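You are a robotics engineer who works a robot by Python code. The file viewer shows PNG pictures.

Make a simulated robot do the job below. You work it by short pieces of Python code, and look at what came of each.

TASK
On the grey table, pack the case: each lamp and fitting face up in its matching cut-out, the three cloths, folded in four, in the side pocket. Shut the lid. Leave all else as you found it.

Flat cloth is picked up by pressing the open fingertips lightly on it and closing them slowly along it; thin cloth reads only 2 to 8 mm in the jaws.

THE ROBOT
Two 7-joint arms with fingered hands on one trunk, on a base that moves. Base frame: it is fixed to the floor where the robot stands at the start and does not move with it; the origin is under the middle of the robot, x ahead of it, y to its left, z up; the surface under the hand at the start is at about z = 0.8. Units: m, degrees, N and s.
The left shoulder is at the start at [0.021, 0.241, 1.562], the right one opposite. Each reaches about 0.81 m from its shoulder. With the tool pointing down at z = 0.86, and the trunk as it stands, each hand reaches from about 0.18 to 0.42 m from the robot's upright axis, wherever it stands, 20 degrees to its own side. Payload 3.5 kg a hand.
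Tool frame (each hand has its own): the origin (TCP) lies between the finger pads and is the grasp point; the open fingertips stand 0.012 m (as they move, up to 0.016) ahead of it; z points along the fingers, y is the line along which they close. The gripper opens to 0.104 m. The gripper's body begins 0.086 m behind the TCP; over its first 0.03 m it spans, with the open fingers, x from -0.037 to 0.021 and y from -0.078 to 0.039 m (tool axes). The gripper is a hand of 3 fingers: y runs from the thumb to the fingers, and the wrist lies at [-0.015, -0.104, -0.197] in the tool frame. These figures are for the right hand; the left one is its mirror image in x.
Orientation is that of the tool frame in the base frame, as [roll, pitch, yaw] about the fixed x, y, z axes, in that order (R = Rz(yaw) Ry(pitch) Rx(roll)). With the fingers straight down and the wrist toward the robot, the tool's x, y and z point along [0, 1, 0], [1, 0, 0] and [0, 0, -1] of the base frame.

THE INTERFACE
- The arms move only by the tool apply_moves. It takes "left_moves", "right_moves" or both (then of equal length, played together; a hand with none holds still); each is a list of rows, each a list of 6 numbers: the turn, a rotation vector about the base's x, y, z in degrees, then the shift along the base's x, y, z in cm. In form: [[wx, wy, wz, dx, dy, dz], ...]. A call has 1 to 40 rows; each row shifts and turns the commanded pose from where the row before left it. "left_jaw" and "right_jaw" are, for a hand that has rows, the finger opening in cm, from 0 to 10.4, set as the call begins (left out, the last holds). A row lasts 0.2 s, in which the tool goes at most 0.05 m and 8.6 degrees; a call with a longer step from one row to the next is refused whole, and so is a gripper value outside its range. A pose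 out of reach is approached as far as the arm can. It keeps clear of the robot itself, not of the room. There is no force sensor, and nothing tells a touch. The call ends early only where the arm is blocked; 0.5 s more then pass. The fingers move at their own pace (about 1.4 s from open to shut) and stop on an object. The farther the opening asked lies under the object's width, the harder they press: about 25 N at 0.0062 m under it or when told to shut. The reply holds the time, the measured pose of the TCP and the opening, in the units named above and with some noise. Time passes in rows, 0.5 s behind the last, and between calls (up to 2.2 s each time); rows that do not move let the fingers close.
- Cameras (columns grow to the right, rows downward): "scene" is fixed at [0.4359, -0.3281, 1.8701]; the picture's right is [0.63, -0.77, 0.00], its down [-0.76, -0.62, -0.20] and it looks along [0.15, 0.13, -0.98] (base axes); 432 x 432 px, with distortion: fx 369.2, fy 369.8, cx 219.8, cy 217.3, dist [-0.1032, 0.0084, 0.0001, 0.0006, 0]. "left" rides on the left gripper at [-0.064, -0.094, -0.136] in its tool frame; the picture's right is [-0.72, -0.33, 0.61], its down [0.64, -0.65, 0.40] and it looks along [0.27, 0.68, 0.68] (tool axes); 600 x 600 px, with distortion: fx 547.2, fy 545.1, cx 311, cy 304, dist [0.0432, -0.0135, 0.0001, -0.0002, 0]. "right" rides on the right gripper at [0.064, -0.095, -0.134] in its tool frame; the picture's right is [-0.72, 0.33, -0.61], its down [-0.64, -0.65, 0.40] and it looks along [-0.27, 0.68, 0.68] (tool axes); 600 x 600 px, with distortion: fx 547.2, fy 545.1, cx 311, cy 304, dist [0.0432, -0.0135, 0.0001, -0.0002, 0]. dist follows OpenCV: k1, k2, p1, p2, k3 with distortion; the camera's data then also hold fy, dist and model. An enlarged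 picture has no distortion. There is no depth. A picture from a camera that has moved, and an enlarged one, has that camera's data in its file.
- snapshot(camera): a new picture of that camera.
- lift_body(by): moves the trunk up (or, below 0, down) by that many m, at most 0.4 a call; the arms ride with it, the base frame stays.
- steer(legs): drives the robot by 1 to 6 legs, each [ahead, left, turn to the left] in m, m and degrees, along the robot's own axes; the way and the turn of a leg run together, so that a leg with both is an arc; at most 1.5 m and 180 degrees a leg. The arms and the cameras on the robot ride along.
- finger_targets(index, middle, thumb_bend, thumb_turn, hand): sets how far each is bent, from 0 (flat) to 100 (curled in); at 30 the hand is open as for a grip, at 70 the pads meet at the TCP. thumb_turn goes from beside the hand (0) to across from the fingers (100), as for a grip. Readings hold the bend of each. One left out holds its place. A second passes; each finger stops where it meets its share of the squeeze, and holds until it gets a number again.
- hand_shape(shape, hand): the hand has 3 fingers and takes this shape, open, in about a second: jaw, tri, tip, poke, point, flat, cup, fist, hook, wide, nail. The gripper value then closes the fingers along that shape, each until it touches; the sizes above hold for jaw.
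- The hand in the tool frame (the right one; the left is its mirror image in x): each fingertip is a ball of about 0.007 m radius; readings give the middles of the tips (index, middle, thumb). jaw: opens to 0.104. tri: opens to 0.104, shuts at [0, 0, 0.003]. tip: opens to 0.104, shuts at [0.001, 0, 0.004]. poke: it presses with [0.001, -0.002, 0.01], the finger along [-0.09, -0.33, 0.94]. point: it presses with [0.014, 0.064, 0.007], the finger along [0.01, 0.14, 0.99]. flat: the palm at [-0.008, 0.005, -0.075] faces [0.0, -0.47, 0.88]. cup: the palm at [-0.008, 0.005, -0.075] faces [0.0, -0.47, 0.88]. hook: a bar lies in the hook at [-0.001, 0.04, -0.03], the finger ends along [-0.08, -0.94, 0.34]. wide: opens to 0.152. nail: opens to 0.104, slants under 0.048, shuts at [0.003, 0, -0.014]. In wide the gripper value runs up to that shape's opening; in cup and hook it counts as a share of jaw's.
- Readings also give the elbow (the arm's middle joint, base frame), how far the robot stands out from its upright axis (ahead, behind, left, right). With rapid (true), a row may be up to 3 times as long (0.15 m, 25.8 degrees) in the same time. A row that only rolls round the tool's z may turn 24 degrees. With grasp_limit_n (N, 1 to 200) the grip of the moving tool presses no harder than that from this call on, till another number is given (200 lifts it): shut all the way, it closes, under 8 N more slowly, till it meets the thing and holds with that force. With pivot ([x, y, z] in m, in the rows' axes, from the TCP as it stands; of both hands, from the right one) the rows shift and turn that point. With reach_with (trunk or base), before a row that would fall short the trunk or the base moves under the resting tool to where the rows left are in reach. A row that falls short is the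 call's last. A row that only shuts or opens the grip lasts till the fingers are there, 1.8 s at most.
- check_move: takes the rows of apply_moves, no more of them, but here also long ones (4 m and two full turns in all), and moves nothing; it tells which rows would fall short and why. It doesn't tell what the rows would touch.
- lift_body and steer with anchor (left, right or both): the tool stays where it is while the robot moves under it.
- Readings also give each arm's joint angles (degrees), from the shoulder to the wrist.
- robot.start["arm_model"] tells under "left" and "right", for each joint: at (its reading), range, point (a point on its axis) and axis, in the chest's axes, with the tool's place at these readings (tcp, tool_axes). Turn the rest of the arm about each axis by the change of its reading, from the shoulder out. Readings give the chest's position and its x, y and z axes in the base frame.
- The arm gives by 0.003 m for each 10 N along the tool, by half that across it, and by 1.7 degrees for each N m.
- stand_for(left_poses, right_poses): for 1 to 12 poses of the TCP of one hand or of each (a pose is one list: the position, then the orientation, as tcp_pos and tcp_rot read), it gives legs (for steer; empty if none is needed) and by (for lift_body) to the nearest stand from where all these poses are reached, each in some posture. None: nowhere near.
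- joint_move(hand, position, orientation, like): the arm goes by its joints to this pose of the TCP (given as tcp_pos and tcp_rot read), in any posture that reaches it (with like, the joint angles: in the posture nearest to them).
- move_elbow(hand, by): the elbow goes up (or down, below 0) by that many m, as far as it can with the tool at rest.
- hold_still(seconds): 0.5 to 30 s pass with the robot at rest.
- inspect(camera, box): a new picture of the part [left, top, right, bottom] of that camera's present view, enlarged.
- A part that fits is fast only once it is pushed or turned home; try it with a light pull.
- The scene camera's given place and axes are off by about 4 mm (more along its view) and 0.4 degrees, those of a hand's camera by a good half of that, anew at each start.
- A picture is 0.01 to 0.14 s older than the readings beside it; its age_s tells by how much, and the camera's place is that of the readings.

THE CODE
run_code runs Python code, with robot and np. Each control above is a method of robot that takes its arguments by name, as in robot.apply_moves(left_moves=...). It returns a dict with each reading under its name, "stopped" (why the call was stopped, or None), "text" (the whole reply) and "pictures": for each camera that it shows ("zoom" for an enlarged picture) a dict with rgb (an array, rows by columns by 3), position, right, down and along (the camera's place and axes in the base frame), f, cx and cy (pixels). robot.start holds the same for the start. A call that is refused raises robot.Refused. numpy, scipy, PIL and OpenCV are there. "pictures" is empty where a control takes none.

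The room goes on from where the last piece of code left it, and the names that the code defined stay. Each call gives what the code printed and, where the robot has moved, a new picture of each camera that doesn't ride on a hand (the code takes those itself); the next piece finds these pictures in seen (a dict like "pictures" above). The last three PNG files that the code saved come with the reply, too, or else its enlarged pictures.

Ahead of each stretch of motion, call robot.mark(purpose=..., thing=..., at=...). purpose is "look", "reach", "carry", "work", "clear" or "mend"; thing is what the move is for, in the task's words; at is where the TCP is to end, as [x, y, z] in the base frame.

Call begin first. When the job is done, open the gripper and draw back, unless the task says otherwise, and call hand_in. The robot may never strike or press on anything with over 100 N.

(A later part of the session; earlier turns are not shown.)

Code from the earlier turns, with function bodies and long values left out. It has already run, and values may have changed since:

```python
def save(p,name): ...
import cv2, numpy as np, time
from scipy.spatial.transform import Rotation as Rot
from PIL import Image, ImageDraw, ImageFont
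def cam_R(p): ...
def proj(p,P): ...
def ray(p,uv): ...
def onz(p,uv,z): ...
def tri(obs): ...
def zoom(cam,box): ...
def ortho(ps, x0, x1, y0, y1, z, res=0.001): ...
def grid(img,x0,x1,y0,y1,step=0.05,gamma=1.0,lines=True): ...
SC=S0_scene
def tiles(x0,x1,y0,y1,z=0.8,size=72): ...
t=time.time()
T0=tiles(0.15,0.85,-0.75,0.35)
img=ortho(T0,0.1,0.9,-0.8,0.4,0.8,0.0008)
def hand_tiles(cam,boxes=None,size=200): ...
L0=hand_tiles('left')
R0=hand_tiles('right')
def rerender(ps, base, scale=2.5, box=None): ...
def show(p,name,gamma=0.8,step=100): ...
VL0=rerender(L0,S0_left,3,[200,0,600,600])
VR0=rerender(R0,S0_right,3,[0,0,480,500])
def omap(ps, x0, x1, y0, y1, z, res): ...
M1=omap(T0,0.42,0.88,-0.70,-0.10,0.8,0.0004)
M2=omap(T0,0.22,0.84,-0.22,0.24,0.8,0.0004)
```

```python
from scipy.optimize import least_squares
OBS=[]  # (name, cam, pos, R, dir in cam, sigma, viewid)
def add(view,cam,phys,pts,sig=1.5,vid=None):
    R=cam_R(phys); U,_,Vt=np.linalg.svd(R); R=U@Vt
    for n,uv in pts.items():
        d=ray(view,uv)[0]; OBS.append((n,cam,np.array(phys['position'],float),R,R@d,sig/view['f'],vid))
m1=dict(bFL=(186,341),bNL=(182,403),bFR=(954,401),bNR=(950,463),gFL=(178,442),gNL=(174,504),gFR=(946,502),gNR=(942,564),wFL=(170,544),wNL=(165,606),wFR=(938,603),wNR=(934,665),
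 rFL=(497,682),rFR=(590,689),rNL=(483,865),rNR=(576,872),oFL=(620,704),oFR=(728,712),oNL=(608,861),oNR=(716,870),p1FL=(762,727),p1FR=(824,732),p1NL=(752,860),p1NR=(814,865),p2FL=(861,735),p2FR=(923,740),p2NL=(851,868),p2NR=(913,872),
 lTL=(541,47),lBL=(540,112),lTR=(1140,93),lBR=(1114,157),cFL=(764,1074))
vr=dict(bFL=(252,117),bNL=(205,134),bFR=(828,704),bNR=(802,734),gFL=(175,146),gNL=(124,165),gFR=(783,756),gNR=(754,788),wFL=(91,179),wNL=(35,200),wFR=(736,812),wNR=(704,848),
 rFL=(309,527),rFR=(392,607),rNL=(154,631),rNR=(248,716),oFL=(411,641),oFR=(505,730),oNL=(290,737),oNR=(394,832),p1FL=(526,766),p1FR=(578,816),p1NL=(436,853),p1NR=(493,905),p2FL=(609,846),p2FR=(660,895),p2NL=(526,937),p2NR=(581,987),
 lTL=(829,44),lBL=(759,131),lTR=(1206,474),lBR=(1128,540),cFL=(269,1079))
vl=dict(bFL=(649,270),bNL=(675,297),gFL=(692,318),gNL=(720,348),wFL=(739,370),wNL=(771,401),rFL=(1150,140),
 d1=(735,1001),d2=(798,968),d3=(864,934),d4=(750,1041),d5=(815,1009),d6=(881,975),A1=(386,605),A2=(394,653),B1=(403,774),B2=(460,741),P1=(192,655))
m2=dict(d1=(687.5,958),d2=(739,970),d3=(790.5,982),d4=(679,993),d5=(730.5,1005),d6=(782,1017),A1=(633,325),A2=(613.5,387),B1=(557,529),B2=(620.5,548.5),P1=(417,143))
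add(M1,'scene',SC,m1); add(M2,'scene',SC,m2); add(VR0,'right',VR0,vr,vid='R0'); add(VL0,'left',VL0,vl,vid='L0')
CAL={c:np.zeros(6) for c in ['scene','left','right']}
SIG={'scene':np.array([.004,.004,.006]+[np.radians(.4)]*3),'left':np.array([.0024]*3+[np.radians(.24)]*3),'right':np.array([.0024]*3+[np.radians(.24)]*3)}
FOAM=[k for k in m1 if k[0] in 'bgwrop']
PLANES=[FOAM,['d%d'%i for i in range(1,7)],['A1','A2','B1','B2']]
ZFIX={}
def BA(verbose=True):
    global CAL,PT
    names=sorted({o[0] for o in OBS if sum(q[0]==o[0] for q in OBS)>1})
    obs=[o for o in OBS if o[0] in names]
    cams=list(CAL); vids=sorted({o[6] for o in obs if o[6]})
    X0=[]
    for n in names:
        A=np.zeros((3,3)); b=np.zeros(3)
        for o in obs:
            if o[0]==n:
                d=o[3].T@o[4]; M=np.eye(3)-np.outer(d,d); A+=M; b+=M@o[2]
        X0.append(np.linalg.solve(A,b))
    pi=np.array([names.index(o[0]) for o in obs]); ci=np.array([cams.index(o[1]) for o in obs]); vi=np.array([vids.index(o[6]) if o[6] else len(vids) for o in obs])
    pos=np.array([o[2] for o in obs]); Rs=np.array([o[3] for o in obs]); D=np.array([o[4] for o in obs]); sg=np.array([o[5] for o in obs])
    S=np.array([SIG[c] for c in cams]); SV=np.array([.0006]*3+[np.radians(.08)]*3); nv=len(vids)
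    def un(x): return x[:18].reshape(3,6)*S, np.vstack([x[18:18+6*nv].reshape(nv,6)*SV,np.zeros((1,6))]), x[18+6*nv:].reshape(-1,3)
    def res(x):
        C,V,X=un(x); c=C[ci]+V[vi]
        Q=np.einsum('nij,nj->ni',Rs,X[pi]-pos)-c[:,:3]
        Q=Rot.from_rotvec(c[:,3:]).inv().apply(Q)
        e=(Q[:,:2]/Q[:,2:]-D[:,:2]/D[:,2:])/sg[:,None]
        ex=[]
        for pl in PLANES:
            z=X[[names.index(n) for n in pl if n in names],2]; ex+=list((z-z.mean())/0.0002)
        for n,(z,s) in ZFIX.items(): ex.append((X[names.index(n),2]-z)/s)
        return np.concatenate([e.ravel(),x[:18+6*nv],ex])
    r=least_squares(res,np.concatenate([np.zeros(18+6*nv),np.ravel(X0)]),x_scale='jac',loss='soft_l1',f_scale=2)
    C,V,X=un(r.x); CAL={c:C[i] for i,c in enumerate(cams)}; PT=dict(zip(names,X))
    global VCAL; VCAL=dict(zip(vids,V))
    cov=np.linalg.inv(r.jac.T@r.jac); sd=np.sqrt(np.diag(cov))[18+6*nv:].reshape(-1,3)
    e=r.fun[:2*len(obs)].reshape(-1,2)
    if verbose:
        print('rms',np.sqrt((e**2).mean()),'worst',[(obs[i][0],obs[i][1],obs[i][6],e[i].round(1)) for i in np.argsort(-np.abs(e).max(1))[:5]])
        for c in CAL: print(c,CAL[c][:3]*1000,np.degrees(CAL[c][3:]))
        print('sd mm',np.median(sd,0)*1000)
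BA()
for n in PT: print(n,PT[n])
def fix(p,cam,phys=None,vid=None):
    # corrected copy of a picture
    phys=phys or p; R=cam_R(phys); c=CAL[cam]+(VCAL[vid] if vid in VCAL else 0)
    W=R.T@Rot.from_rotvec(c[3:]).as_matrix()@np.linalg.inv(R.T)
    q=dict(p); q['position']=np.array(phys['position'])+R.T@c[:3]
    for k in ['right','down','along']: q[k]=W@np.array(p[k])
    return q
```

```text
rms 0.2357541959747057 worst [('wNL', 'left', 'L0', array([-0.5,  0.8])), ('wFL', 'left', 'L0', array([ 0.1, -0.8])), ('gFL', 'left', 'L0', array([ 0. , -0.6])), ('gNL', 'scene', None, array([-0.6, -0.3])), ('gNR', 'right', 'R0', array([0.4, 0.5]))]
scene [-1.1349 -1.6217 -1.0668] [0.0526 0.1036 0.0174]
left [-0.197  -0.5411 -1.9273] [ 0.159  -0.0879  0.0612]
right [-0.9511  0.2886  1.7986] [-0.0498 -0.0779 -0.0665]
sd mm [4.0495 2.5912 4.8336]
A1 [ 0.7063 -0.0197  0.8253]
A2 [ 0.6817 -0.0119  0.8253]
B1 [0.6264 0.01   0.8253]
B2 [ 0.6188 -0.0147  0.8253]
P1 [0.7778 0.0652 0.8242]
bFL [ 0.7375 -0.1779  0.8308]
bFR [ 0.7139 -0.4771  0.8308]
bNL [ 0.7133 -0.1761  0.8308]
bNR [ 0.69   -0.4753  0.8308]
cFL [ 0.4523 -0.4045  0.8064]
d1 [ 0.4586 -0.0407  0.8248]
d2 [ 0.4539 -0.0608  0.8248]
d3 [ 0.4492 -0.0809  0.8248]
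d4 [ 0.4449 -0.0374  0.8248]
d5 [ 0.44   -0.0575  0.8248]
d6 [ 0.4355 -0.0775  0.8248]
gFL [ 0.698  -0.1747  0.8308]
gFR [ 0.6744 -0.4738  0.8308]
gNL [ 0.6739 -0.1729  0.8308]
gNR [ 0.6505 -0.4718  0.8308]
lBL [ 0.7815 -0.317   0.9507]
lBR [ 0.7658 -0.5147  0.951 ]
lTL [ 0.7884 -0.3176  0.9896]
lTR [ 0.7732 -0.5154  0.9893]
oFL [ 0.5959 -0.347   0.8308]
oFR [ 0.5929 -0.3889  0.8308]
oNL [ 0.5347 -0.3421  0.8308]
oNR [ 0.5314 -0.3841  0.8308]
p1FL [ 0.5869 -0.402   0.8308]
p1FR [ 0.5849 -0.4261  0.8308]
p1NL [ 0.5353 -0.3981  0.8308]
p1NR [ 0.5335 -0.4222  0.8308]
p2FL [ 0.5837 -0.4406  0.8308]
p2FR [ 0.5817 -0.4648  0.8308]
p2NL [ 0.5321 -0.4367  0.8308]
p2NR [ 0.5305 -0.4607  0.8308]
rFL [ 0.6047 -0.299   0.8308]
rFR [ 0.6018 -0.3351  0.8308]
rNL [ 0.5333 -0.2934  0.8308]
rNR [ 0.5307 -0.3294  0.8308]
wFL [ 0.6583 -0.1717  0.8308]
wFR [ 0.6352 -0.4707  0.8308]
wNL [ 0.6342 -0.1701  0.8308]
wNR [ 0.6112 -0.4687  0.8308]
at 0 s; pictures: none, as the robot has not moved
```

```python
def sf(l=None,r=None):
    kw={}
    if l: kw['left_poses']=l
    if r: kw['right_poses']=r
    try:
        o=robot.stand_for(**kw); print(o['text'])
    except robot.Refused as e: print('ref',e)
sf(l=[[0.777,0.065,0.825,180,0,90]])
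sf(l=[[0.70,-0.326,0.84,180,0,86]])
sf(r=[[0.70,-0.326,0.84,180,0,86]])
sf(l=[[0.70,-0.326,0.84,180,0,86],[0.5,0.07,0.82,180,0,0],[0.55,0.17,0.82,180,0,0],[0.66,-0.08,0.82,180,0,0]])
sf(r=[[0.70,-0.326,0.84,180,0,86],[0.5,0.07,0.82,180,0,180],[0.55,0.17,0.82,180,0,180],[0.66,-0.08,0.82,180,0,180]])
print(robot.check_move(left_moves=[[0,0,0,0,8,-27]])['text'])
print(robot.check_move(left_moves=[[0,0,-90,22,11,-27]])['text'])
print(robot.check_move(left_moves=[[0,0,0,42,-29,-25]])['text'])
print(robot.check_move(right_moves=[[0,0,0,39,12,-30]])['text'])
print(cv2.__version__)
z=zoom('scene',[0,230,200,430]); show(z,'a.png')
```

```text
legs: [[0.0, 0.0, -30.0]]
by: -0.5
legs: [[0.075, -0.3, 0.0], [0.0, 0.0, -15.0]]
by: -0.4
legs: [[0.075, 0.0, 0.0]]
by: -0.4
legs: [[0.075, -0.15, 0.0], [0.0, 0.0, -30.0]]
by: -0.4
legs: [[0.075, 0.0, 0.0], [0.0, 0.0, 15.0]]
by: -0.4
left hand would fall short: row 1 (row 1: the arm would meet the robot's body; short by 0.028 m and 0.0 degrees; the last pose is in reach with the trunk moved by -0.1 m; with reach_with the robot looks for a place from which the rows are in reach)
left fingertips at the last pose, as now bent (base frame): [[0.339, 0.038, 0.821], [0.34, 0.055, 0.82], [0.222, 0.044, 0.822]]
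left hand would fall short: row 1 (row 1: joint 3 at its end (1 is at the shoulder); short by 0.14 m and 35.0 degrees; the last pose is in reach with the trunk moved by -0.3 m; with reach_with the robot looks for a place from which the rows are in reach)
left fingertips at the last pose, as now bent (base frame): [[0.495, 0.016, 0.821], [0.512, 0.015, 0.82], [0.501, 0.133, 0.822]]
left hand would fall short: row 1 (row 1: the arm would meet the robot's body; short by 0.414 m and 0.0 degrees; no clear posture reaches the last pose from here; it does with the base 0.212 m ahead and -0.212 to the left and the trunk moved by -0.3; with reach_with the robot looks for a place from which the rows are in reach)
left fingertips at the last pose, as now bent (base frame): [[0.759, -0.332, 0.841], [0.76, -0.315, 0.84], [0.642, -0.326, 0.842]]
right hand would fall short: row 1 (row 1: the arm is stretched; short by 0.225 m and 0.0 degrees; the last pose is in reach with the trunk moved by -0.4 m; with reach_with the robot looks for a place from which the rows are in reach)
right fingertips at the last pose, as now bent (base frame): [[0.76, -0.322, 0.841], [0.761, -0.339, 0.84], [0.643, -0.328, 0.842]]
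4.12.0
at 0 s; pictures: scene, a.png
```

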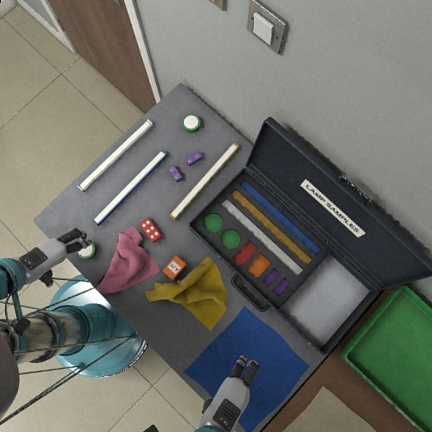

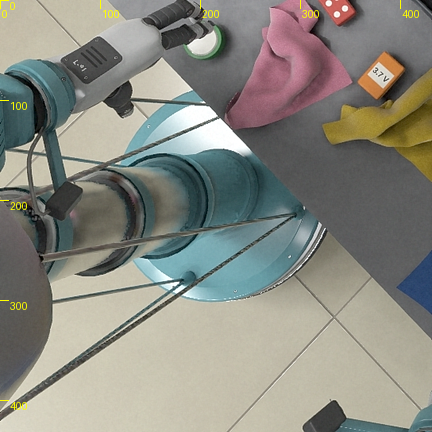

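```python
cM1=fix(M1,'scene',SC); cM2=fix(M2,'scene',SC); cR=fix(VR0,'right',vid='R0'); cL=fix(VL0,'left',vid='L0')
def T(*o):
    X,e=tri(o); return X,np.round(np.array(e)*1000,1)
print('rim near-left', T((cM1,(86,880)),(cL,(850,585))))
print('rim far-left', T((cM1,(131,279)),(cL,(565,245)),(cR,(268,18))))
print('rim far-right', T((cM1,(1460,380)),(cR,(1183,968))))
print('pocket floor FR',T((cM1,(1410,423)),(cR,(1104,1015))))
print('divider top far',T((cM1,(1018,357)),(cR,(903,701))))
print('foam corner FL',T((cM1,(143,303)),(cR,(243,68)),(cL,(606,283))))
print('blue floor FL',T((cM1,(190,348)),(cR,(245,139)),(cL,(666,287))))
print('red floor FL',T((cM1,(498,687)),(cR,(303,546)),(cL,(1170,153))))
print('handle L corner',T((cM1,(598,994)),(cR,(172,828))))
# depth of cutouts from vertical edges
def vert(p,X,uv):
    zs=np.arange(0.76,0.9,0.0001); P=np.stack([np.full_like(zs,X[0]),np.full_like(zs,X[1]),zs],-1); e=np.linalg.norm(proj(p,P)-uv,axis=1); return zs[e.argmin()],e.min()
for n,uv in dict(rFL=(303,546),oFL=(404,658),p1FL=(519,782),p2FL=(601,863),gFL=(168,167),wFL=(84,200)).items(): print(n,vert(cR,PT[n],uv))
# part heights
X,_=tri([(cM2,(773,815)),(cL,(727,807))]);print(X,vert(cL,X,(757,836)))
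X,_=tri([(cM2,(824,816)),(cL,(783,764))]);print(X,vert(cL,X,(809,795)))
X,_=tri([(cM2,(644,1005)),(cL,(722,1086))]);print(X,vert(cL,X,(749,1106)))
X,_=tri([(cM2,(526,545)),(cL,(386,804))]);print(X,vert(cL,X,(414,831)))
# finger pins in tool frame
def pose(r,h): 
    return np.array(r[h+'_tcp_pos']),Rot.from_euler('xyz',r[h+'_tcp_rot'],degrees=True).as_matrix()
p,R=pose(robot.start,'right')
def intool(view,uv,p,R,ax,val):
    o=R.T@(view['position']-p); d=R.T@ray(view,uv)[0]; return o+d*(val-o[ax])/d[ax]
for uv,x in [((1113,712),.017),((1005,785),.0145),((985,857),.006),((1078,942),-.0114)]: print(uv,intool(cR,uv,p,R,0,x))
M3=omap(T0,0.16,0.40,-0.62,-0.40,0.8,0.0003)
v=rerender(R0,S0_right,2,[0,0,600,600]); show(v,'r.png')
z=zoom('scene',[325,160,385,220]); show(z,'a.png',0.6); ZH=z
```

```text
rim near-left (array([ 0.5257, -0.1428,  0.854 ]), array([0.4, 0.4]))
rim far-left (array([ 0.7547, -0.1611,  0.8545]), array([0.9, 0.6, 1.4]))
rim far-right (array([ 0.7155, -0.6645,  0.8554]), array([1.1, 1.1]))
pocket floor FR (array([ 0.7108, -0.6622,  0.8083]), array([0.7, 0.7]))
divider top far (array([ 0.7258, -0.4987,  0.849 ]), array([0., 0.]))
foam corner FL (array([ 0.7515, -0.1626,  0.832 ]), array([1.2, 0.9, 1.8]))
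blue floor FL (array([ 0.7378, -0.1786,  0.8197]), array([0.6, 0.5, 0.7]))
red floor FL (array([ 0.603 , -0.3007,  0.8234]), array([1.7, 0.3, 1.5]))
handle L corner (array([ 0.483 , -0.3379,  0.8327]), array([0.2, 0.2]))
rFL (np.float64(0.8210999999999933), np.float64(5.010310790102892))
oFL (np.float64(0.8213999999999932), np.float64(5.23287233016492))
p1FL (np.float64(0.8217999999999932), np.float64(6.1164699876920885))
p2FL (np.float64(0.8210999999999933), np.float64(7.621616676609156))
gFL (np.float64(0.8206999999999933), np.float64(1.9017157818032113))
wFL (np.float64(0.8208999999999933), np.float64(1.480975054509286))
[ 0.5145 -0.0741  0.8264] (np.float64(0.8059999999999949), np.float64(0.6433736639555538))
[ 0.5139 -0.0945  0.8258] (np.float64(0.805799999999995), np.float64(1.1646227090391317))
[ 0.4402 -0.0231  0.8228] (np.float64(0.805199999999995), np.float64(0.08334386941010057))
[0.6199 0.0216 0.826 ] (np.float64(0.8062999999999949), np.float64(3.420736326122784))
(1113, 712) [ 0.017   0.0457 -0.0345]
(1005, 785) [ 0.0145  0.0541 -0.01  ]
(985, 857) [0.006  0.06   0.0061]
(1078, 942) [-0.0114  0.0599  0.006 ]
at 0 s; pictures: r.png, a.png
```

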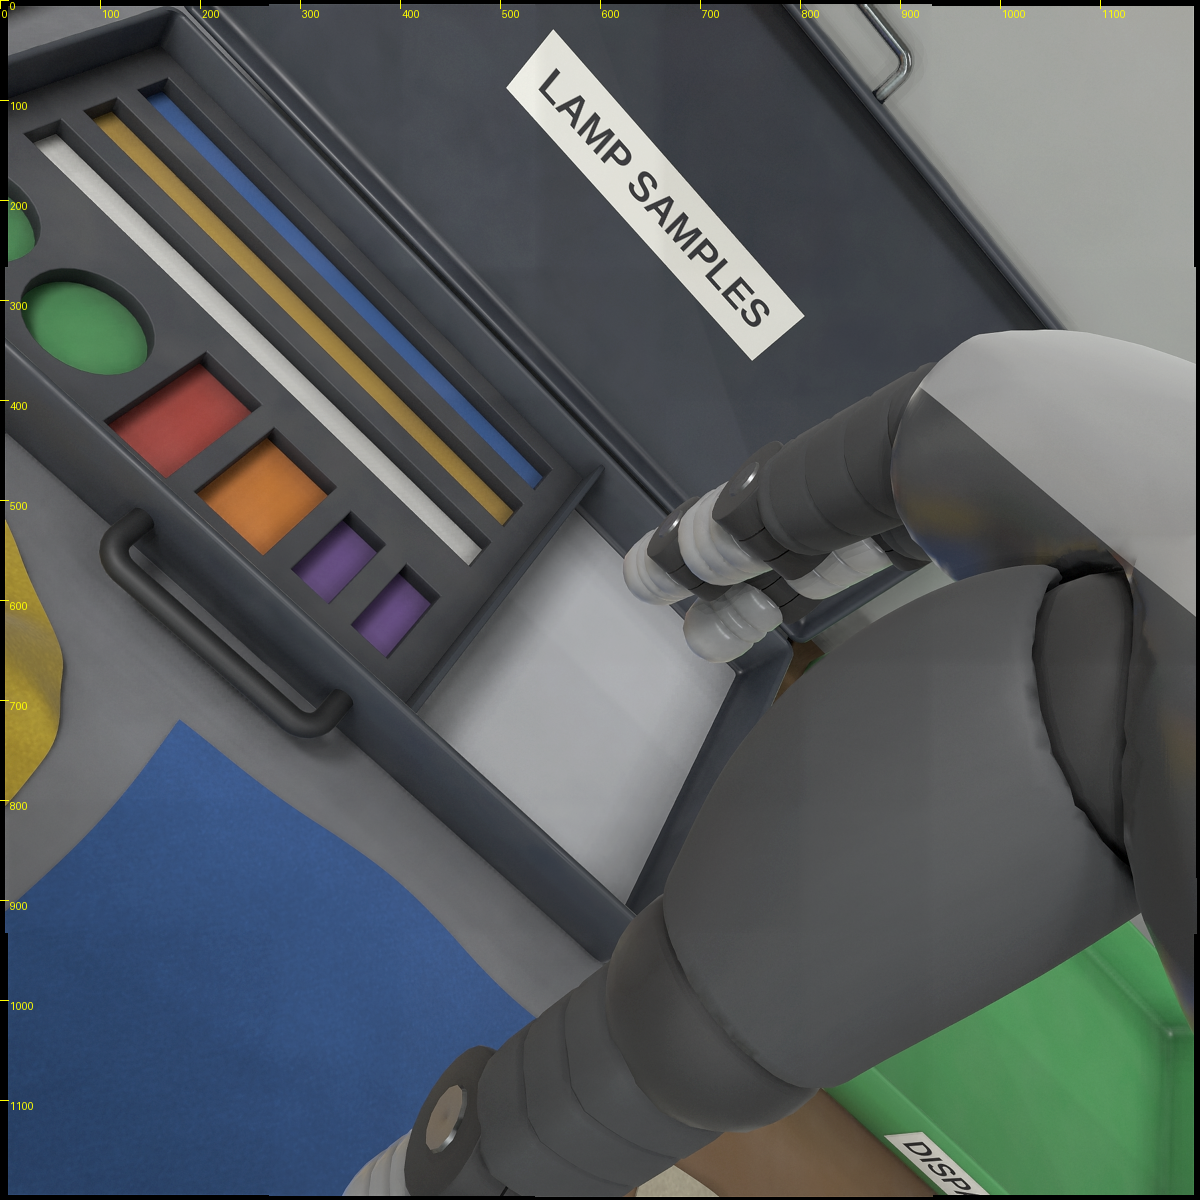

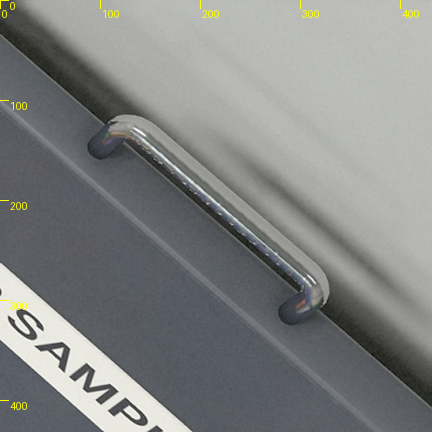

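```python
AM=robot.start['arm_model']
def rodr(a,t):
    K=np.array([[0,-a[2],a[1]],[a[2],0,-a[0]],[-a[1],a[0],0]]); return np.eye(3)+np.sin(t)*K+(1-np.cos(t))*K@K
ARM={h:dict(at=np.array(AM[h]['at']),rng=np.array(AM[h]['range']),pt=np.array(AM[h]['point']),ax=np.array(AM[h]['axis'])/np.linalg.norm(AM[h]['axis'],axis=1,keepdims=True),tcp=np.array(AM[h]['tcp']),R=Rot.from_matrix(np.array(AM[h]['tool_axes']).T).as_matrix()) for h in AM}
def fk(h,q):
    a=ARM[h]; R=np.eye(3); t=np.zeros(3); pts=[]; axs=[]
    for i in range(7):
        pts.append(R@a['pt'][i]+t); axs.append(R@a['ax'][i])
        Ri=rodr(a['ax'][i],np.radians(q[i]-a['at'][i])); t=t+R@(a['pt'][i]-Ri@a['pt'][i]); R=R@Ri
    return R@a['tcp']+t,R@a['R'],np.array(pts),np.array(axs)
def Rz(d): return Rot.from_euler('z',d,degrees=True).as_matrix()
def TR(phi,tilt=0,side=0):
    # tool y at azimuth phi; tilt>0: fingers point forward along azimuth; side: about azimuth dir
    return Rz(phi)@Rot.from_euler('x',side,degrees=True).as_matrix()@Rot.from_euler('y',-tilt,degrees=True).as_matrix()@np.array([[0,1,0],[1,0,0],[0,0,-1.]]).T
def ik(h,p,R,st,q0,it=60):
    # st=(x,y,heading,chest z)
    Rb=Rz(st[2]); c=np.array([st[0],st[1],st[3]]); pl=Rb.T@(np.array(p)-c); Rl=Rb.T@R
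    rng=ARM[h]['rng']; q=np.array(q0,float); mid=rng.mean(1); half=(rng[:,1]-rng[:,0])/2
    for k in range(it):
        t,Rt,pts,axs=fk(h,q); e=np.concatenate([pl-t,0.25*Rot.from_matrix(Rl@Rt.T).as_rotvec()])
        J=np.vstack([np.cross(axs,t-pts).T,0.25*axs.T]); Ji=J.T@np.linalg.inv(J@J.T+1e-4*np.eye(6))
        u=(q-mid)/half; g=-0.15*u**7*(k<it-10)
        dq=Ji@e+(np.eye(7)-Ji@J)@g; dq*=min(1,0.3/max(1e-9,np.abs(dq).max()))
        q=np.clip(q+np.degrees(dq),rng[:,0],rng[:,1])
    t,Rt,pts,axs=fk(h,q); err=np.linalg.norm(np.concatenate([pl-t,0.25*Rot.from_matrix(Rl@Rt.T).as_rotvec()]))
    return q,err,np.minimum(q-rng[:,0],rng[:,1]-q).min(),pts@Rb.T+c
PO=dict(red=([.447,-.059,.82],-13),redP=([.568,-.314,.84],85.5),pA=([.694,-.016,.82],72),pB=([.623,-.002,.82],-17),pP1=([.56,-.412,.84],85.5),pP2=([.557,-.451,.84],85.5),pP2b=([.557,-.451,.84],-4.5),
 o=([.405,-.184,.82],0),oP=([.564,-.365,.84],-4.5),k1=([.778,.065,.82],30),k2=([.28,.045,.82],80),kP=([.575,-.19,.84],20),tw=([.55,.17,.82],87),tb=([.5,.07,.82],87),tg=([.66,-.08,.82],89),tP=([.713,-.326,.84],-4.5))
for st in [(0.06,0,20,1.20),(0.06,0,25,1.18),(0.06,-0.03,30,1.18),(0.06,0.05,15,1.18)]:
    print(st)
    for n,(p,phi) in PO.items():
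        q,err,m,pts=ik('right',p,TR(phi),st,ARM['right']['at'])
        print(' ',n,round(err,4),round(m),q.round(),'elbow',pts[3].round(2))
```

```text
(0.06, 0, 20, 1.2)
  red 0.0 10 [   2.   16.  -33.  128.  -20. -105.   61.] elbow [ 0.21 -0.27  0.91]
  redP 0.0 4 [-62. 120.   3.  78.   8.  46.  57.] elbow [ 0.39 -0.41  1.25]
  pA 0.0 45 [ 56.  26. -48.  47.  79. -59. -50.] elbow [ 0.43 -0.24  1.06]
  pB 0.0 22 [ 37.  17. -43.  86.   0. -93.  72.] elbow [ 0.37 -0.22  0.98]
  pP1 0.0113 0 [-66. 114.   1.  61.   9.  62.  49.] elbow [ 0.37 -0.43  1.22]
  pP2 0.0 32 [ 17.  73. -23.  50. -62.  83.  74.] elbow [ 0.31 -0.47  1.11]
  pP2b 0.0 41 [ -7. 106. -47. 102.  13. -14. 108.] elbow [ 0.29 -0.49  1.26]
  o 0.0075 0 [-10.  66. -38. 144.   0. -83.  87.] elbow [ 0.25 -0.47  1.06]
  oP 0.0 32 [-12. 100. -30. 112.  27. -33.  92.] elbow [ 0.29 -0.49  1.23]
  k1 0.0292 3 [ 70.  -0. -68.   5.  70. -35.  -7.] elbow [ 0.42 -0.09  1.11]
  k2 0.0 7 [ 14.  34. -61. 137.  21. -74.  14.] elbow [ 0.28 -0.33  0.95]
  kP 0.0 29 [ 10.  63. -26. 115.  37. -59.  41.] elbow [ 0.3  -0.45  1.06]
  tw 0.0 35 [ 53.  12. -59.  64.  66. -58. -31.] elbow [ 0.41 -0.17  1.03]
  tb 0.0 49 [ 41.  32. -56.  95.  63. -60. -21.] elbow [ 0.39 -0.29  1.01]
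  tg 0.0 46 [ 52.  35. -48.  53.  90. -69. -69.] elbow [ 0.42 -0.29  1.06]
  tP 0.0 59 [ 27.  58. -27.  77.  42. -56.  34.] elbow [ 0.34 -0.42  1.06]
(0.06, 0, 25, 1.18)
  red 0.0 5 [  -0.   19.  -30.  134.  -20. -110.   62.] elbow [ 0.24 -0.28  0.89]
  redP 0.0 29 [-37. 102.  -6.  84. -21.  47.  75.] elbow [ 0.36 -0.45  1.21]
  pA 0.0 55 [ 51.  37. -45.  61.  78. -60. -41.] elbow [ 0.44 -0.27  1.04]
  pB 0.0 17 [ 36.  25. -42.  94.   5. -98.  76.] elbow [ 0.39 -0.23  0.96]
  pP1 0.0 50 [  9.  92. -44.  67. -31.  65.  70.] elbow [ 0.33 -0.47  1.17]
  pP2 0.0 43 [ 20.  90. -55.  57. -30.  72.  65.] elbow [ 0.33 -0.47  1.16]
  pP2b 0.0 35 [ 14. 112. -70. 106.   6. -13. 116.] elbow [ 0.29 -0.48  1.27]
  o 0.0611 0 [-13.  77. -39. 144.   0. -84. 100.] elbow [ 0.31 -0.47  1.09]
  oP 0.0 27 [ -0. 110. -50. 117.  17. -28. 110.] elbow [ 0.32 -0.47  1.26]
  k1 0.0 22 [ 65.  11. -43.  24.  42. -46.   1.] elbow [ 0.45 -0.12  1.07]
  k2 0.0 1 [ 12.  36. -59. 143.  19. -78.  19.] elbow [ 0.31 -0.32  0.93]
  kP 0.0 23 [ -4.  75. -17. 121.  38. -54.  51.] elbow [ 0.32 -0.46  1.09]
  tw 0.0 43 [ 51.  20. -55.  75.  64. -61. -24.] elbow [ 0.43 -0.18  1.01]
  tb 0.0 41 [ 38.  39. -52. 103.  63. -62. -16.] elbow [ 0.41 -0.29  1.  ]
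  tg 0.0 46 [ 46.  45. -43.  65.  90. -69. -63.] elbow [ 0.43 -0.31  1.04]
  tP 0.0 59 [ 14.  67. -17.  85.  46. -56.  39.] elbow [ 0.35 -0.43  1.07]
(0.06, -0.03, 30, 1.18)
  red 0.0 8 [  -6.    6.  -22.  134.  -32. -107.   52.] elbow [ 0.2  -0.25  0.88]
  redP 0.0 45 [ -8. 102. -36.  91. -21.  42.  77.] elbow [ 0.37 -0.47  1.22]
  pA 0.0 56 [ 47.  41. -44.  66.  76. -59. -35.] elbow [ 0.45 -0.29  1.03]
  pB 0.0 14 [  36.   26.  -42.   95.    5. -101.   79.] elbow [ 0.41 -0.24  0.97]
  pP1 0.0 47 [ 25. 100. -71.  77. -20.  57.  66.] elbow [ 0.35 -0.49  1.21]
  pP2 0.0 48 [ 31.  99. -78.  68. -18.  63.  61.] elbow [ 0.34 -0.49  1.2 ]
  pP2b 0.0 32 [ 25. 115. -83. 112.   2. -18. 120.] elbow [ 0.31 -0.5   1.27]
  o 0.0755 0 [-14.  73. -40. 144.  -3. -92. 102.] elbow [ 0.34 -0.48  1.07]
  oP 0.0 22 [  9. 112. -62. 122.  12. -33. 117.] elbow [ 0.34 -0.48  1.27]
  k1 0.0 33 [ 61.  17. -42.  35.  38. -50.  10.] elbow [ 0.46 -0.15  1.06]
  k2 0.0 3 [ 12.  33. -60. 141.  15. -81.  23.] elbow [ 0.33 -0.32  0.92]
  kP 0.0 19 [ -8.  83. -18. 125.  33. -52.  66.] elbow [ 0.36 -0.48  1.13]
  tw 0.0 45 [ 50.  22. -54.  76.  61. -61. -20.] elbow [ 0.44 -0.19  1.01]
  tb 0.0 40 [ 37.  40. -50. 104.  60. -62. -11.] elbow [ 0.43 -0.3   1.  ]
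  tg 0.0 49 [ 41.  50. -40.  71.  90. -66. -57.] elbow [ 0.44 -0.34  1.04]
  tP 0.0 53 [ -1.  72.  -7.  91.  45. -55.  48.] elbow [ 0.36 -0.46  1.08]
(0.06, 0.05, 15, 1.18)
  red 0.0 8 [  10.   31.  -40.  132.   -5. -107.   70.] elbow [ 0.24 -0.29  0.92]
  redP 0.0063 0 [-66. 125.   4.  67.  11.  57.  54.] elbow [ 0.37 -0.37  1.23]
  pA 0.0 40 [ 59.  24. -48.  42.  81. -63. -56.] elbow [ 0.41 -0.21  1.05]
  pB 0.0 22 [ 39.  20. -44.  89.   5. -93.  69.] elbow [ 0.36 -0.21  0.97]
  pP1 0.1009 0 [-66. 122.   1.  45.  18.  75.  46.] elbow [ 0.36 -0.38  1.22]
  pP2 0.1403 0 [-66. 119.  -0.  36.  21.  84.  44.] elbow [ 0.35 -0.39  1.21]
  pP2b 0.0 37 [-25. 110. -30.  93.  23.  -4. 100.] elbow [ 0.27 -0.44  1.25]
  o 0.0119 0 [-11.  78. -34. 144.   8. -73.  88.] elbow [ 0.23 -0.46  1.1 ]
  oP 0.0 39 [-18. 100. -19. 105.  42. -28.  73.] elbow [ 0.26 -0.46  1.21]
  k1 0.0236 6 [ 71.   1. -66.   8.  71. -38. -12.] elbow [ 0.42 -0.08  1.1 ]
  k2 0.0 1 [ 13.  40. -57. 143.  29. -73.   9.] elbow [ 0.26 -0.33  0.94]
  kP 0.0 33 [ 14.  64. -25. 111.  46. -57.  30.] elbow [ 0.27 -0.42  1.05]
  tw 0.0 37 [ 54.  14. -58.  69.  69. -62. -33.] elbow [ 0.4  -0.16  1.01]
  tb 0.0 47 [ 43.  34. -55.  97.  69. -64. -26.] elbow [ 0.36 -0.27  1.  ]
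  tg 0.0 40 [ 57.  32. -48.  46.  91. -75. -75.] elbow [ 0.4  -0.26  1.05]
  tP 0.0 59 [ 37.  54. -29.  69.  47. -56.  21.] elbow [ 0.33 -0.37  1.04]
at 0 s; pictures: none, as the robot has not moved
```

```python
PO['k2']=([.28,.045,.82],85); PO['kP2']=([.57,-.26,.84],-4.5); PO['pBl']=([.623,-.002,.82],73); PO['pAl']=([.694,-.016,.82],-17); PO['pP1b']=([.56,-.412,.84],-4.5)
def ev(st,names):
    out=[]
    for n in names:
        p,phi=PO[n]; q,err,m,pts=ik('right',p,TR(phi),st,ARM['right']['at'],40); out.append(round(m) if err<.001 else -round(err*1000))
    return out
near=['red','redP','o','oP','k2','kP','pBl','pP2b']
far=['k1','kP2','pAl','pP1b','tw','tb','tg','tP']
for st in [(x,y,h,z) for x in (0.03,0.06) for y in (0,-0.05) for h in (10,15,20) for z in (1.2,1.25)]:
    print(st,ev(st,near))
for st in [(0.06,y,h,z) for y in (0,-0.05) for h in (25,30) for z in (1.15,1.2)]:
    print(st,ev(st,far))
```

```text
(0.03, 0, 10, 1.2) [13, 33, 10, 46, 19, 46, 36, 55]
(0.03, 0, 10, 1.25) [23, 37, 18, 53, 26, 52, 22, 62]
(0.03, 0, 15, 1.2) [11, -80, 6, 42, 15, 41, 45, 23]
(0.03, 0, 15, 1.25) [21, 39, 15, 48, 23, 47, 41, 58]
(0.03, 0, 20, 1.2) [10, -31, 3, 38, 12, 36, 54, 41]
(0.03, 0, 20, 1.25) [19, -131, 12, 45, 19, 42, 51, 39]
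(0.03, -0.05, 10, 1.2) [12, 37, 12, 42, 26, 46, 26, 48]
(0.03, -0.05, 10, 1.25) [21, 42, 20, 49, 33, 53, -14, 55]
(0.03, -0.05, 15, 1.2) [10, 38, 9, 38, 22, 41, 37, 44]
(0.03, -0.05, 15, 1.25) [20, 44, 17, 44, 30, 47, 30, 51]
(0.03, -0.05, 20, 1.2) [8, -17, 5, 34, 19, 36, 46, 41]
(0.03, -0.05, 20, 1.25) [18, 47, 14, 40, 26, 42, 43, 47]
(0.06, 0, 10, 1.2) [11, 34, 5, 39, 15, 38, 42, 48]
(0.06, 0, 10, 1.25) [21, 40, 13, 45, 22, 44, 38, 54]
(0.06, 0, 15, 1.2) [9, -26, 2, 35, 11, 33, 50, 40]
(0.06, 0, 15, 1.25) [19, 42, 11, 42, 19, 40, 47, 51]
(0.06, 0, 20, 1.2) [8, 4, -7, 32, 8, 29, 58, 40]
(0.06, 0, 20, 1.25) [18, -88, 8, 38, 16, 35, 55, 48]
(0.06, -0.05, 10, 1.2) [11, 39, 8, 35, 22, 39, 34, 41]
(0.06, -0.05, 10, 1.25) [20, 45, 16, 42, 29, 45, 29, 48]
(0.06, -0.05, 15, 1.2) [9, -17, 4, 31, 19, 34, 42, 38]
(0.06, -0.05, 15, 1.25) [18, 48, 13, 37, 26, 40, 39, 44]
(0.06, -0.05, 20, 1.2) [8, 4, 1, 27, 15, 29, 50, 35]
(0.06, -0.05, 20, 1.25) [16, -125, 10, 34, 23, 36, 48, 41]
(0.06, 0, 25, 1.15) [32, 17, 23, 29, 43, 38, 42, 55]
(0.06, 0, 25, 1.2) [-2, 22, 30, 34, 42, 43, 48, 61]
(0.06, 0, 30, 1.15) [47, 14, 21, 27, 50, 33, 44, 33]
(0.06, 0, 30, 1.2) [37, 19, 28, 33, 49, 38, 50, 57]
(0.06, -0.05, 25, 1.15) [-11, 16, 24, 23, 34, 45, 44, 49]
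(0.06, -0.05, 25, 1.2) [-27, 21, 31, 28, 32, 50, 49, 56]
(0.06, -0.05, 30, 1.15) [32, 12, 21, 21, 41, 39, 45, 24]
(0.06, -0.05, 30, 1.2) [-2, 18, 28, 26, 40, 45, 52, 53]
at 0 s; pictures: none, as the robot has not moved
```

```python
from scipy.spatial.transform import Slerp
LAST=robot.start; CMD={}
def upd(r,sync=()):
    global LAST; LAST=r
    for h in sync: CMD[h]=pose(r,h)
    return r
def ang(R): 
    y=R[:,1]; return np.degrees(np.arctan2(y[1],y[0]))
def status(r=None,hands=('left','right')):
    r=r or LAST
    print('t',r['time_s'],'stopped',r['stopped'],'base',r['robot x, y, heading'],'chest',r['chest position'])
    for h in hands:
        p,R=pose(r,h); e=(p-CMD[h][0])*1000 if h in CMD else 0
        print(' ',h,p,'phi %.1f'%ang(R),'z',R[:,2].round(3),'err',np.round(e,1),'w',r[h+'_grip_width'],'q',np.round(r[h+'_joint angles']),'elb',r[h+'_elbow'])
def path(h,wps,step=0.04,astep=7.5,rad=0.04,n=None,ease=True):
    # wps: list of (p,R or None) -> dense poses along a rounded path
    P=[np.array(CMD[h][0])]; Rs=[CMD[h][1]]
    for p,R in wps: P.append(np.array(p,float)); Rs.append(Rs[-1] if R is None else R)
    m=len(P); u=np.linspace(0,m-1,(m-1)*200+1)
    X=np.stack([np.interp(u,np.arange(m),np.array(P)[:,k]) for k in range(3)],-1)
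    for i in range(1,m-1):
        l0=np.linalg.norm(P[i]-P[i-1]); l1=np.linalg.norm(P[i+1]-P[i])
        if min(l0,l1)<1e-4: continue
        a=min(.45,rad/l0); b=min(.45,rad/l1); A=P[i]+(P[i-1]-P[i])*a; B=P[i]+(P[i+1]-P[i])*b
        k=(u>i-a)&(u<i+b); t=np.where(u[k]<i,(u[k]-(i-a))/a/2,.5+(u[k]-i)/b/2)[:,None]
        X[k]=(1-t)**2*A+2*t*(1-t)*P[i]+t**2*B
    Q=Slerp(np.arange(m),Rot.from_matrix(Rs))(u)
    ds=np.maximum(np.linalg.norm(np.diff(X,axis=0),axis=1)/step,np.degrees((Q[1:]*Q[:-1].inv()).magnitude())/astep)+1e-9
    s=np.concatenate([[0],np.cumsum(ds)]); S=s[-1]
    def prof(n):
        w=np.ones(n)
        if ease and n>=3:
            w[0]=w[-1]=.45
            if n>=6: w[1]=w[-2]=.8
        return w
    if n is None:
        n=1
        while prof(n).sum()<S: n+=1
    w=prof(n); ss=np.cumsum(w)/w.sum()*S; uu=np.clip(np.interp(ss,s,u),0,m-1)
    return [(np.array([np.interp(v,u,X[:,k]) for k in range(3)]),Slerp(np.arange(m),Rot.from_matrix(Rs))(v).as_matrix()) for v in uu]
def torows(h,poses):
    p,R=CMD[h]; rows=[]
    for q,S in poses:
        rows.append([float(v) for v in np.concatenate([np.degrees(Rot.from_matrix(S@R.T).as_rotvec()),(q-p)*100])]); p,R=q,S
    return rows
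def plan(left=None,right=None,**kw):
    W={h:w for h,w in (('left',left),('right',right)) if w is not None}
    n=max(len(path(h,w,**kw)) for h,w in W.items()); kw=dict(kw); kw['n']=n
    return {h:path(h,w,**kw) for h,w in W.items()}
def chk(PL):
    t=robot.check_move(**{h+'_moves':torows(h,v) for h,v in PL.items()})['text']
    return t
def play(PL,lj=None,rj=None,check=True,quiet=False,**kw):
    if check:
        t=chk(PL)
        if 'fall short' in t and 'would fall short' in t: raise RuntimeError(t)
    a={h+'_moves':torows(h,v) for h,v in PL.items()}
    if lj is not None: a['left_jaw']=lj
    if rj is not None: a['right_jaw']=rj
    r=upd(robot.apply_moves(**a,**kw))
    for h,v in PL.items(): CMD[h]=v[-1]
    bad=r['stopped'] or any(np.linalg.norm(pose(r,h)[0]-CMD[h][0])>0.012 for h in PL)
    if not quiet or bad: status(r,tuple(PL))
    if bad: print(r['text']); raise RuntimeError('stopped')
    return r
def go(left=None,right=None,lj=None,rj=None,step=0.04,astep=7.5,rad=0.04,ease=True,**kw):
    return play(plan(left,right,step=step,astep=astep,rad=rad,ease=ease),lj,rj,**kw)
def grip(lj=None,rj=None,n=1,**kw):
    return play({h:[CMD[h]]*n for h,j in (('left',lj),('right',rj)) if j is not None},lj,rj,check=False,**kw)
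def mark(purpose,thing,at): robot.mark(purpose=purpose,thing=thing,at=[float(round(v,4)) for v in at])
mark('reach','red lamp',[.447,-.059,.82])
r=upd(robot.steer(legs=[[0.05,0,12]]),('left','right')); status(); print(r['text'])
R1=hand_tiles('right'); VR1=rerender(R1,S0_right,2.5); show(VR1,'r.png')
```

```text
t 1.3 stopped None base [0.0523, 0.0022, 12.5] chest [0.0503, 0.0044, 1.5624]
  left [0.3324 0.0287 1.0946] phi 12.3 z [ 0.  0. -1.] err [0. 0. 0.] w 0.1037 q [ 10.   5. -70. 103. -23. -88.  69.] elb [0.082, 0.259, 1.266]
  right [ 0.4494 -0.3672  1.1439] phi 12.3 z [-0.     0.002 -1.   ] err [0. 0. 0.] w 0.1037 q [-16.  93. -35. 114.   4. -22.  88.] elb [0.208, -0.516, 1.553]
time_s: 1.3
left_tcp_pos: [0.3324, 0.0287, 1.0946]
left_tcp_rot: [180.0, 0.0, 102.3]
left_grip_width: 0.1037
left_shape: jaw
left_bend: [30.0, 30.0, 30.0, 97.0]
left_fingertips: [[-0.0064, 0.058, 0.0029], [0.0109, 0.0586, 0.0038], [0.0, -0.0589, 0.002]]
left_joint angles: [10.4, 5.3, -69.9, 102.6, -23.2, -88.2, 69.0]
left_elbow: [0.082, 0.259, 1.266]
right_tcp_pos: [0.4494, -0.3672, 1.1439]
right_tcp_rot: [-180.0, -0.1, 102.3]
right_grip_width: 0.1037
right_shape: jaw
right_bend: [30.0, 30.0, 30.0, 97.0]
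right_fingertips: [[0.0059, 0.0577, 0.0026], [-0.0114, 0.059, 0.0048], [0.0005, -0.0597, 0.002]]
right_joint angles: [-16.4, 92.6, -35.0, 113.8, 4.1, -22.3, 88.4]
right_elbow: [0.208, -0.516, 1.553]
trunk travel left (down, up): [-0.656, 0.098]
robot x, y, heading: [0.0523, 0.0022, 12.5]
stands out: [0.39, 0.24, 0.3, 0.6]
chest position: [0.0503, 0.0044, 1.5624]
chest axes: [[0.9771, 0.2126, -0.001], [-0.2126, 0.9771, 0.0005], [0.0011, -0.0003, 1.0]]
at 1 s; pictures: scene, r.png
```

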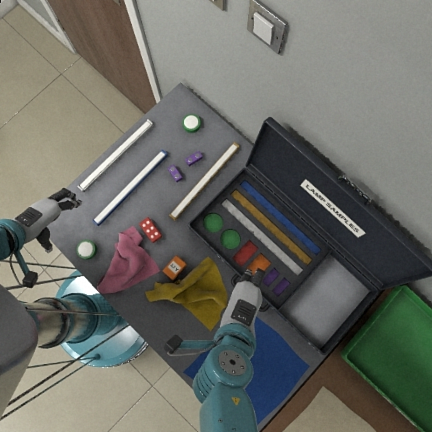

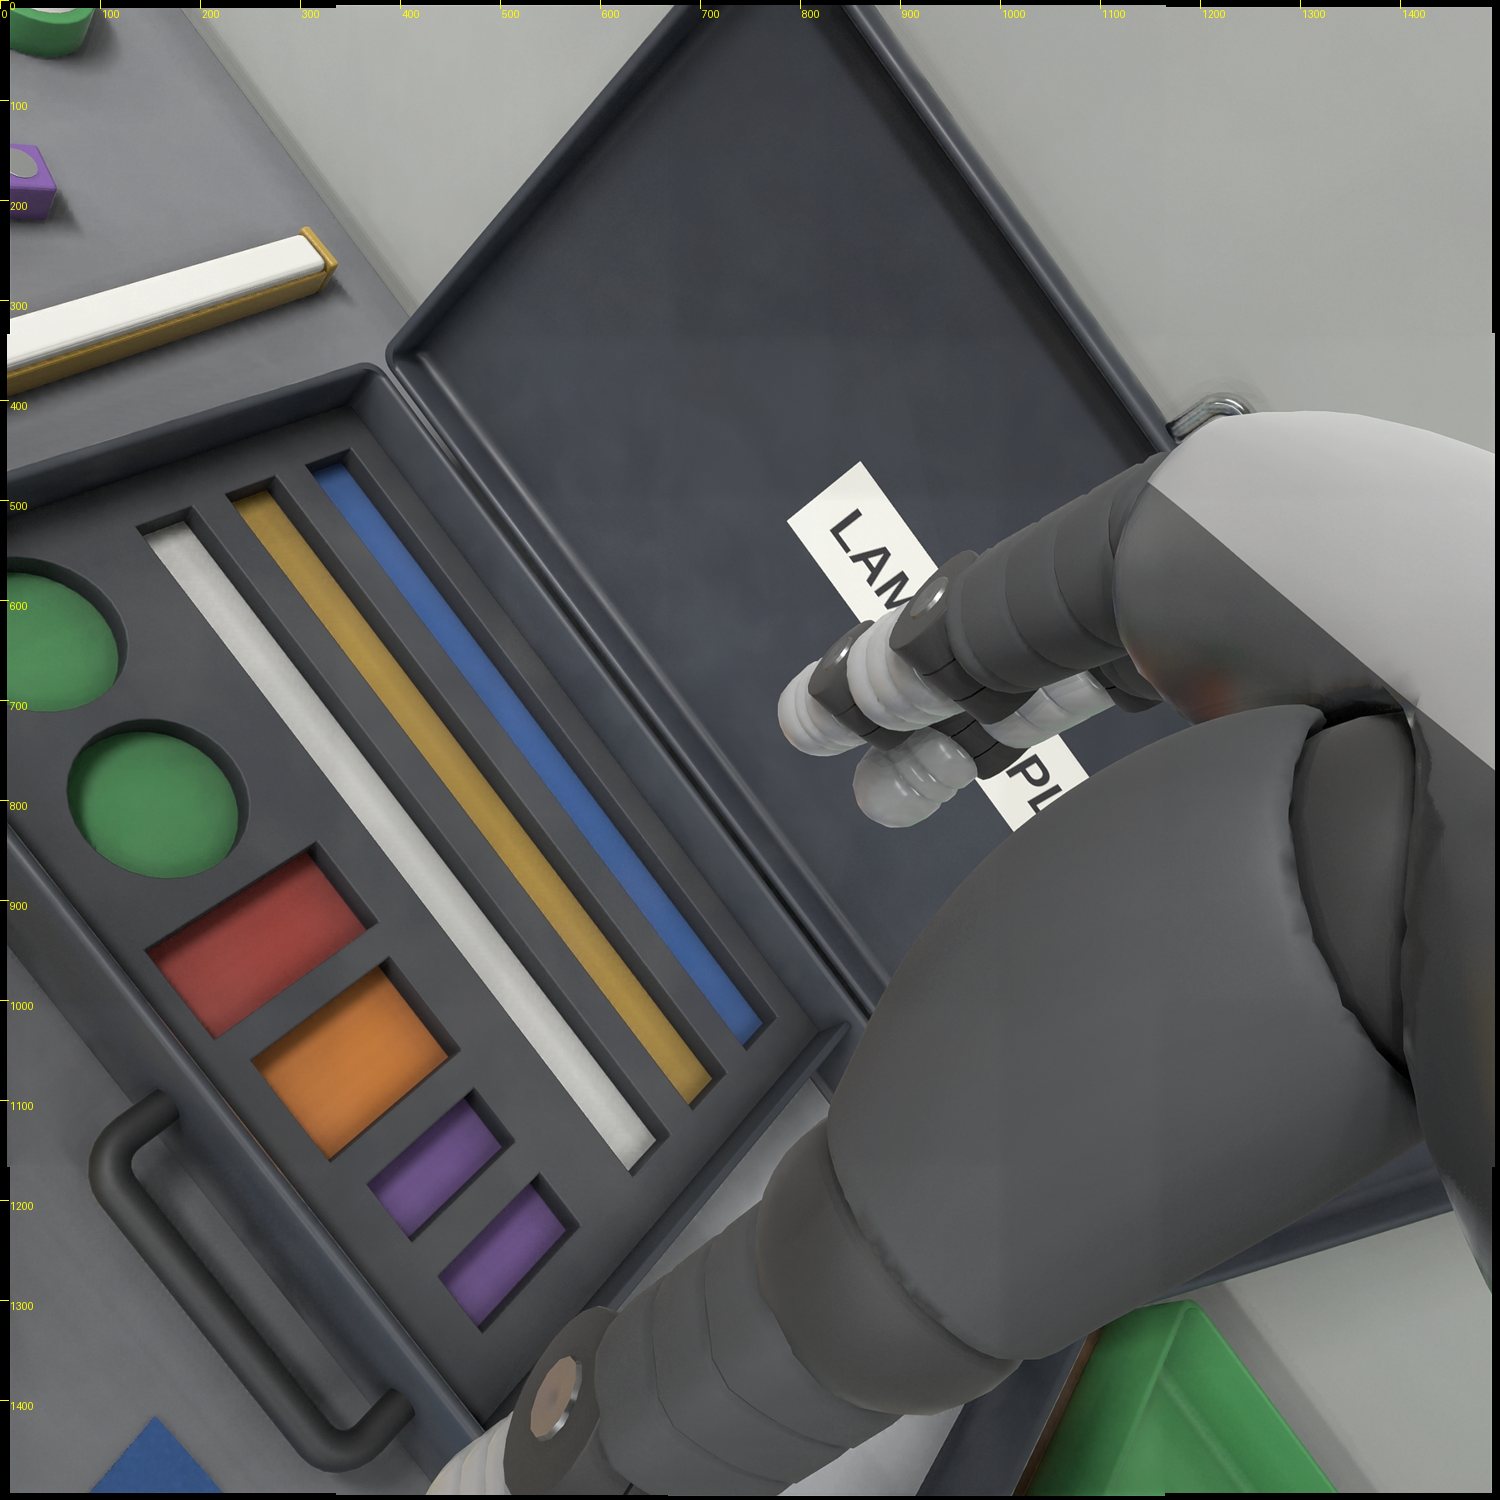

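```python
add(VR1,'right',VR1,dict(bFL=(351,449),bNL=(305,464),bFR=(777,1018),bNR=(746,1049),gFL=(275,477),gNL=(225,495),gFR=(726,1074),gNR=(693,1108),wFL=(192,507),wNL=(135,527),wFR=(670,1136),wNR=(633,1174),
 rFL=(315,842),rFR=(379,923),rNL=(144,950),rNR=(215,1039),oFL=(389,957),oFR=(460,1050),oNL=(249,1060),oNR=(330,1161),p1FL=(473,1088),p1FR=(515,1141),p1NL=(366,1184),p1NR=(411,1241),p2FL=(539,1173),p2FR=(580,1226),p2NL=(438,1276),p2NR=(482,1331),
 lTL=(860.5,461.5),lBL=(787,521),cFL=(155,1416)),vid='R1')
BA(); print(PT['cFL'],PT['rFL'],PT['d1'])
def stance(r=None):
    r=r or LAST; c=r['chest position']; a=np.array(r['chest axes'])[0]
    return (c[0],c[1],np.degrees(np.arctan2(a[1],a[0])),c[2])
print(stance())
for phi in (-30,-50,-70):
  for cz,z in ((1.5624,1.12),(1.25,.95)):
    st=stance()[:3]+(cz,)
    q,err,m,pts=ik('left',[.25,.38,z],TR(phi),st,LAST['left_joint angles']); print(phi,cz,round(err,4),round(m),q.round(),pts[3])
red_c=np.mean([PT['d%d'%i] for i in range(1,7)],0); print(red_c)
PL=plan(left=[([.25,.38,1.13],TR(-50))],right=[([.44,-.06,1.09],TR(-13))])
print(len(PL['left']),chk(PL))
```

```text
rms 0.28592259358602723 worst [('wNL', 'left', 'L0', array([-0.6,  1. ])), ('wFL', 'left', 'L0', array([ 0.1, -0.9])), ('gNR', 'scene', None, array([-0.1, -0.8])), ('wFR', 'right', 'R1', array([-0.2, -0.8])), ('bNR', 'right', 'R1', array([0.2, 0.7]))]
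scene [-1.1303 -1.5547 -2.6034] [0.1187 0.1438 0.0326]
left [-0.3309 -0.238  -1.457 ] [ 0.152  -0.1145  0.0898]
right [-0.9392  0.0788  1.8195] [-0.0846 -0.1107 -0.0506]
sd mm [3.2991 2.4124 3.7213]
[ 0.4536 -0.4047  0.804 ] [ 0.6062 -0.2989  0.829 ] [ 0.4599 -0.0397  0.8229]
(0.0503, 0.0044, np.float64(12.27524146705128), 1.5624)
-30 1.5624 0.0 26 [ 21.  83. -72. 118.  44. -14.  13.] [-0.0149  0.5397  1.5078]
-30 1.25 0.0 8 [ -1. 110. -38. 136.  68. -11.  10.] [-0.0191  0.5311  1.3379]
-50 1.5624 0.0 33 [ 35.  82. -83. 111. 103. -21. -59.] [-0.0002  0.5406  1.5055]
-50 1.25 0.0 15 [ 24. 100. -53. 129. 109. -32. -49.] [-0.0407  0.5389  1.2825]
-70 1.5624 0.0 40 [ 38.  78. -81. 104. 114. -37. -84.] [0.0171 0.5384 1.4924]
-70 1.25 0.0 23 [ 35.  92. -57. 121. 116. -51. -70.] [-0.0258  0.5433  1.2479]
[ 0.4482 -0.0582  0.8229]
11 every row is in reach
left fingertips at the last pose, as now bent (base frame): [[0.283, 0.333, 1.127], [0.297, 0.343, 1.126], [0.213, 0.426, 1.128]]
right fingertips at the last pose, as now bent (base frame): [[0.499, -0.066, 1.087], [0.496, -0.083, 1.086], [0.383, -0.046, 1.088]]
at 1 s; pictures: scene
```

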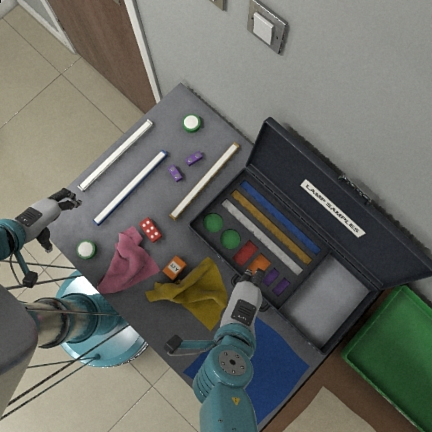

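```python
PL=plan(left=[([.27,.39,1.13],TR(-50))],right=[([.446,-.058,1.09],TR(-13.2))])
play(PL,rj=4.4)
R2=hand_tiles('right'); VR2=rerender(R2,S0_right,2.5); show(VR2,'r2.png')
r=upd(robot.lift_body(by=-0.18),('left','right')); status()
R3=hand_tiles('right'); VR3=rerender(R3,S0_right,2.5); show(VR3,'r3.png')
print(LAST['right_fingertips'],LAST['right_bend'],LAST['chest axes'])
```

```text
t 4.1 stopped None base [0.0527, 0.0023, 12.5] chest [0.052, 0.0053, 1.5625]
  left [0.2705 0.3912 1.1297] phi -49.9 z [ 0.001 -0.001 -1.   ] err [ 0.5  1.2 -0.3] w 0.1037 q [ 43.  81. -87. 108. 107. -24. -61.] elb [0.01, 0.543, 1.508]
  right [ 0.447  -0.0575  1.0899] phi -13.1 z [-0.005 -0.001 -1.   ] err [ 1.   0.5 -0.1] w 0.0442 q [ 10.  20. -49. 106. -14. -88.  75.] elb [0.209, -0.294, 1.28]
t 6.9 stopped None base [0.0527, 0.0023, 12.5] chest [0.0616, 0.0076, 1.3822]
  left [0.2706 0.3904 0.95  ] phi -50.0 z [ 0. -0. -1.] err [0. 0. 0.] w 0.1037 q [ 15.  81. -55. 110. 101. -27. -58.] elb [-0.0009, 0.541, 1.315]
  right [ 0.4468 -0.0572  0.91  ] phi -13.0 z [-0.005  0.001 -1.   ] err [0. 0. 0.] w 0.0442 q [ -4.   2. -27. 108. -29. -79.  52.] elb [0.126, -0.223, 1.079]
[[0.0059, 0.0289, 0.0035], [-0.011, 0.0284, 0.0039], [0.0001, -0.0301, 0.0023]] [53.0, 53.0, 52.0, 100.0] [[0.9766, 0.2129, -0.0297], [-0.213, 0.9771, 0.0001], [0.029, 0.0062, 0.9996]]
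at 7 s; pictures: scene, r2.png, r3.png
```

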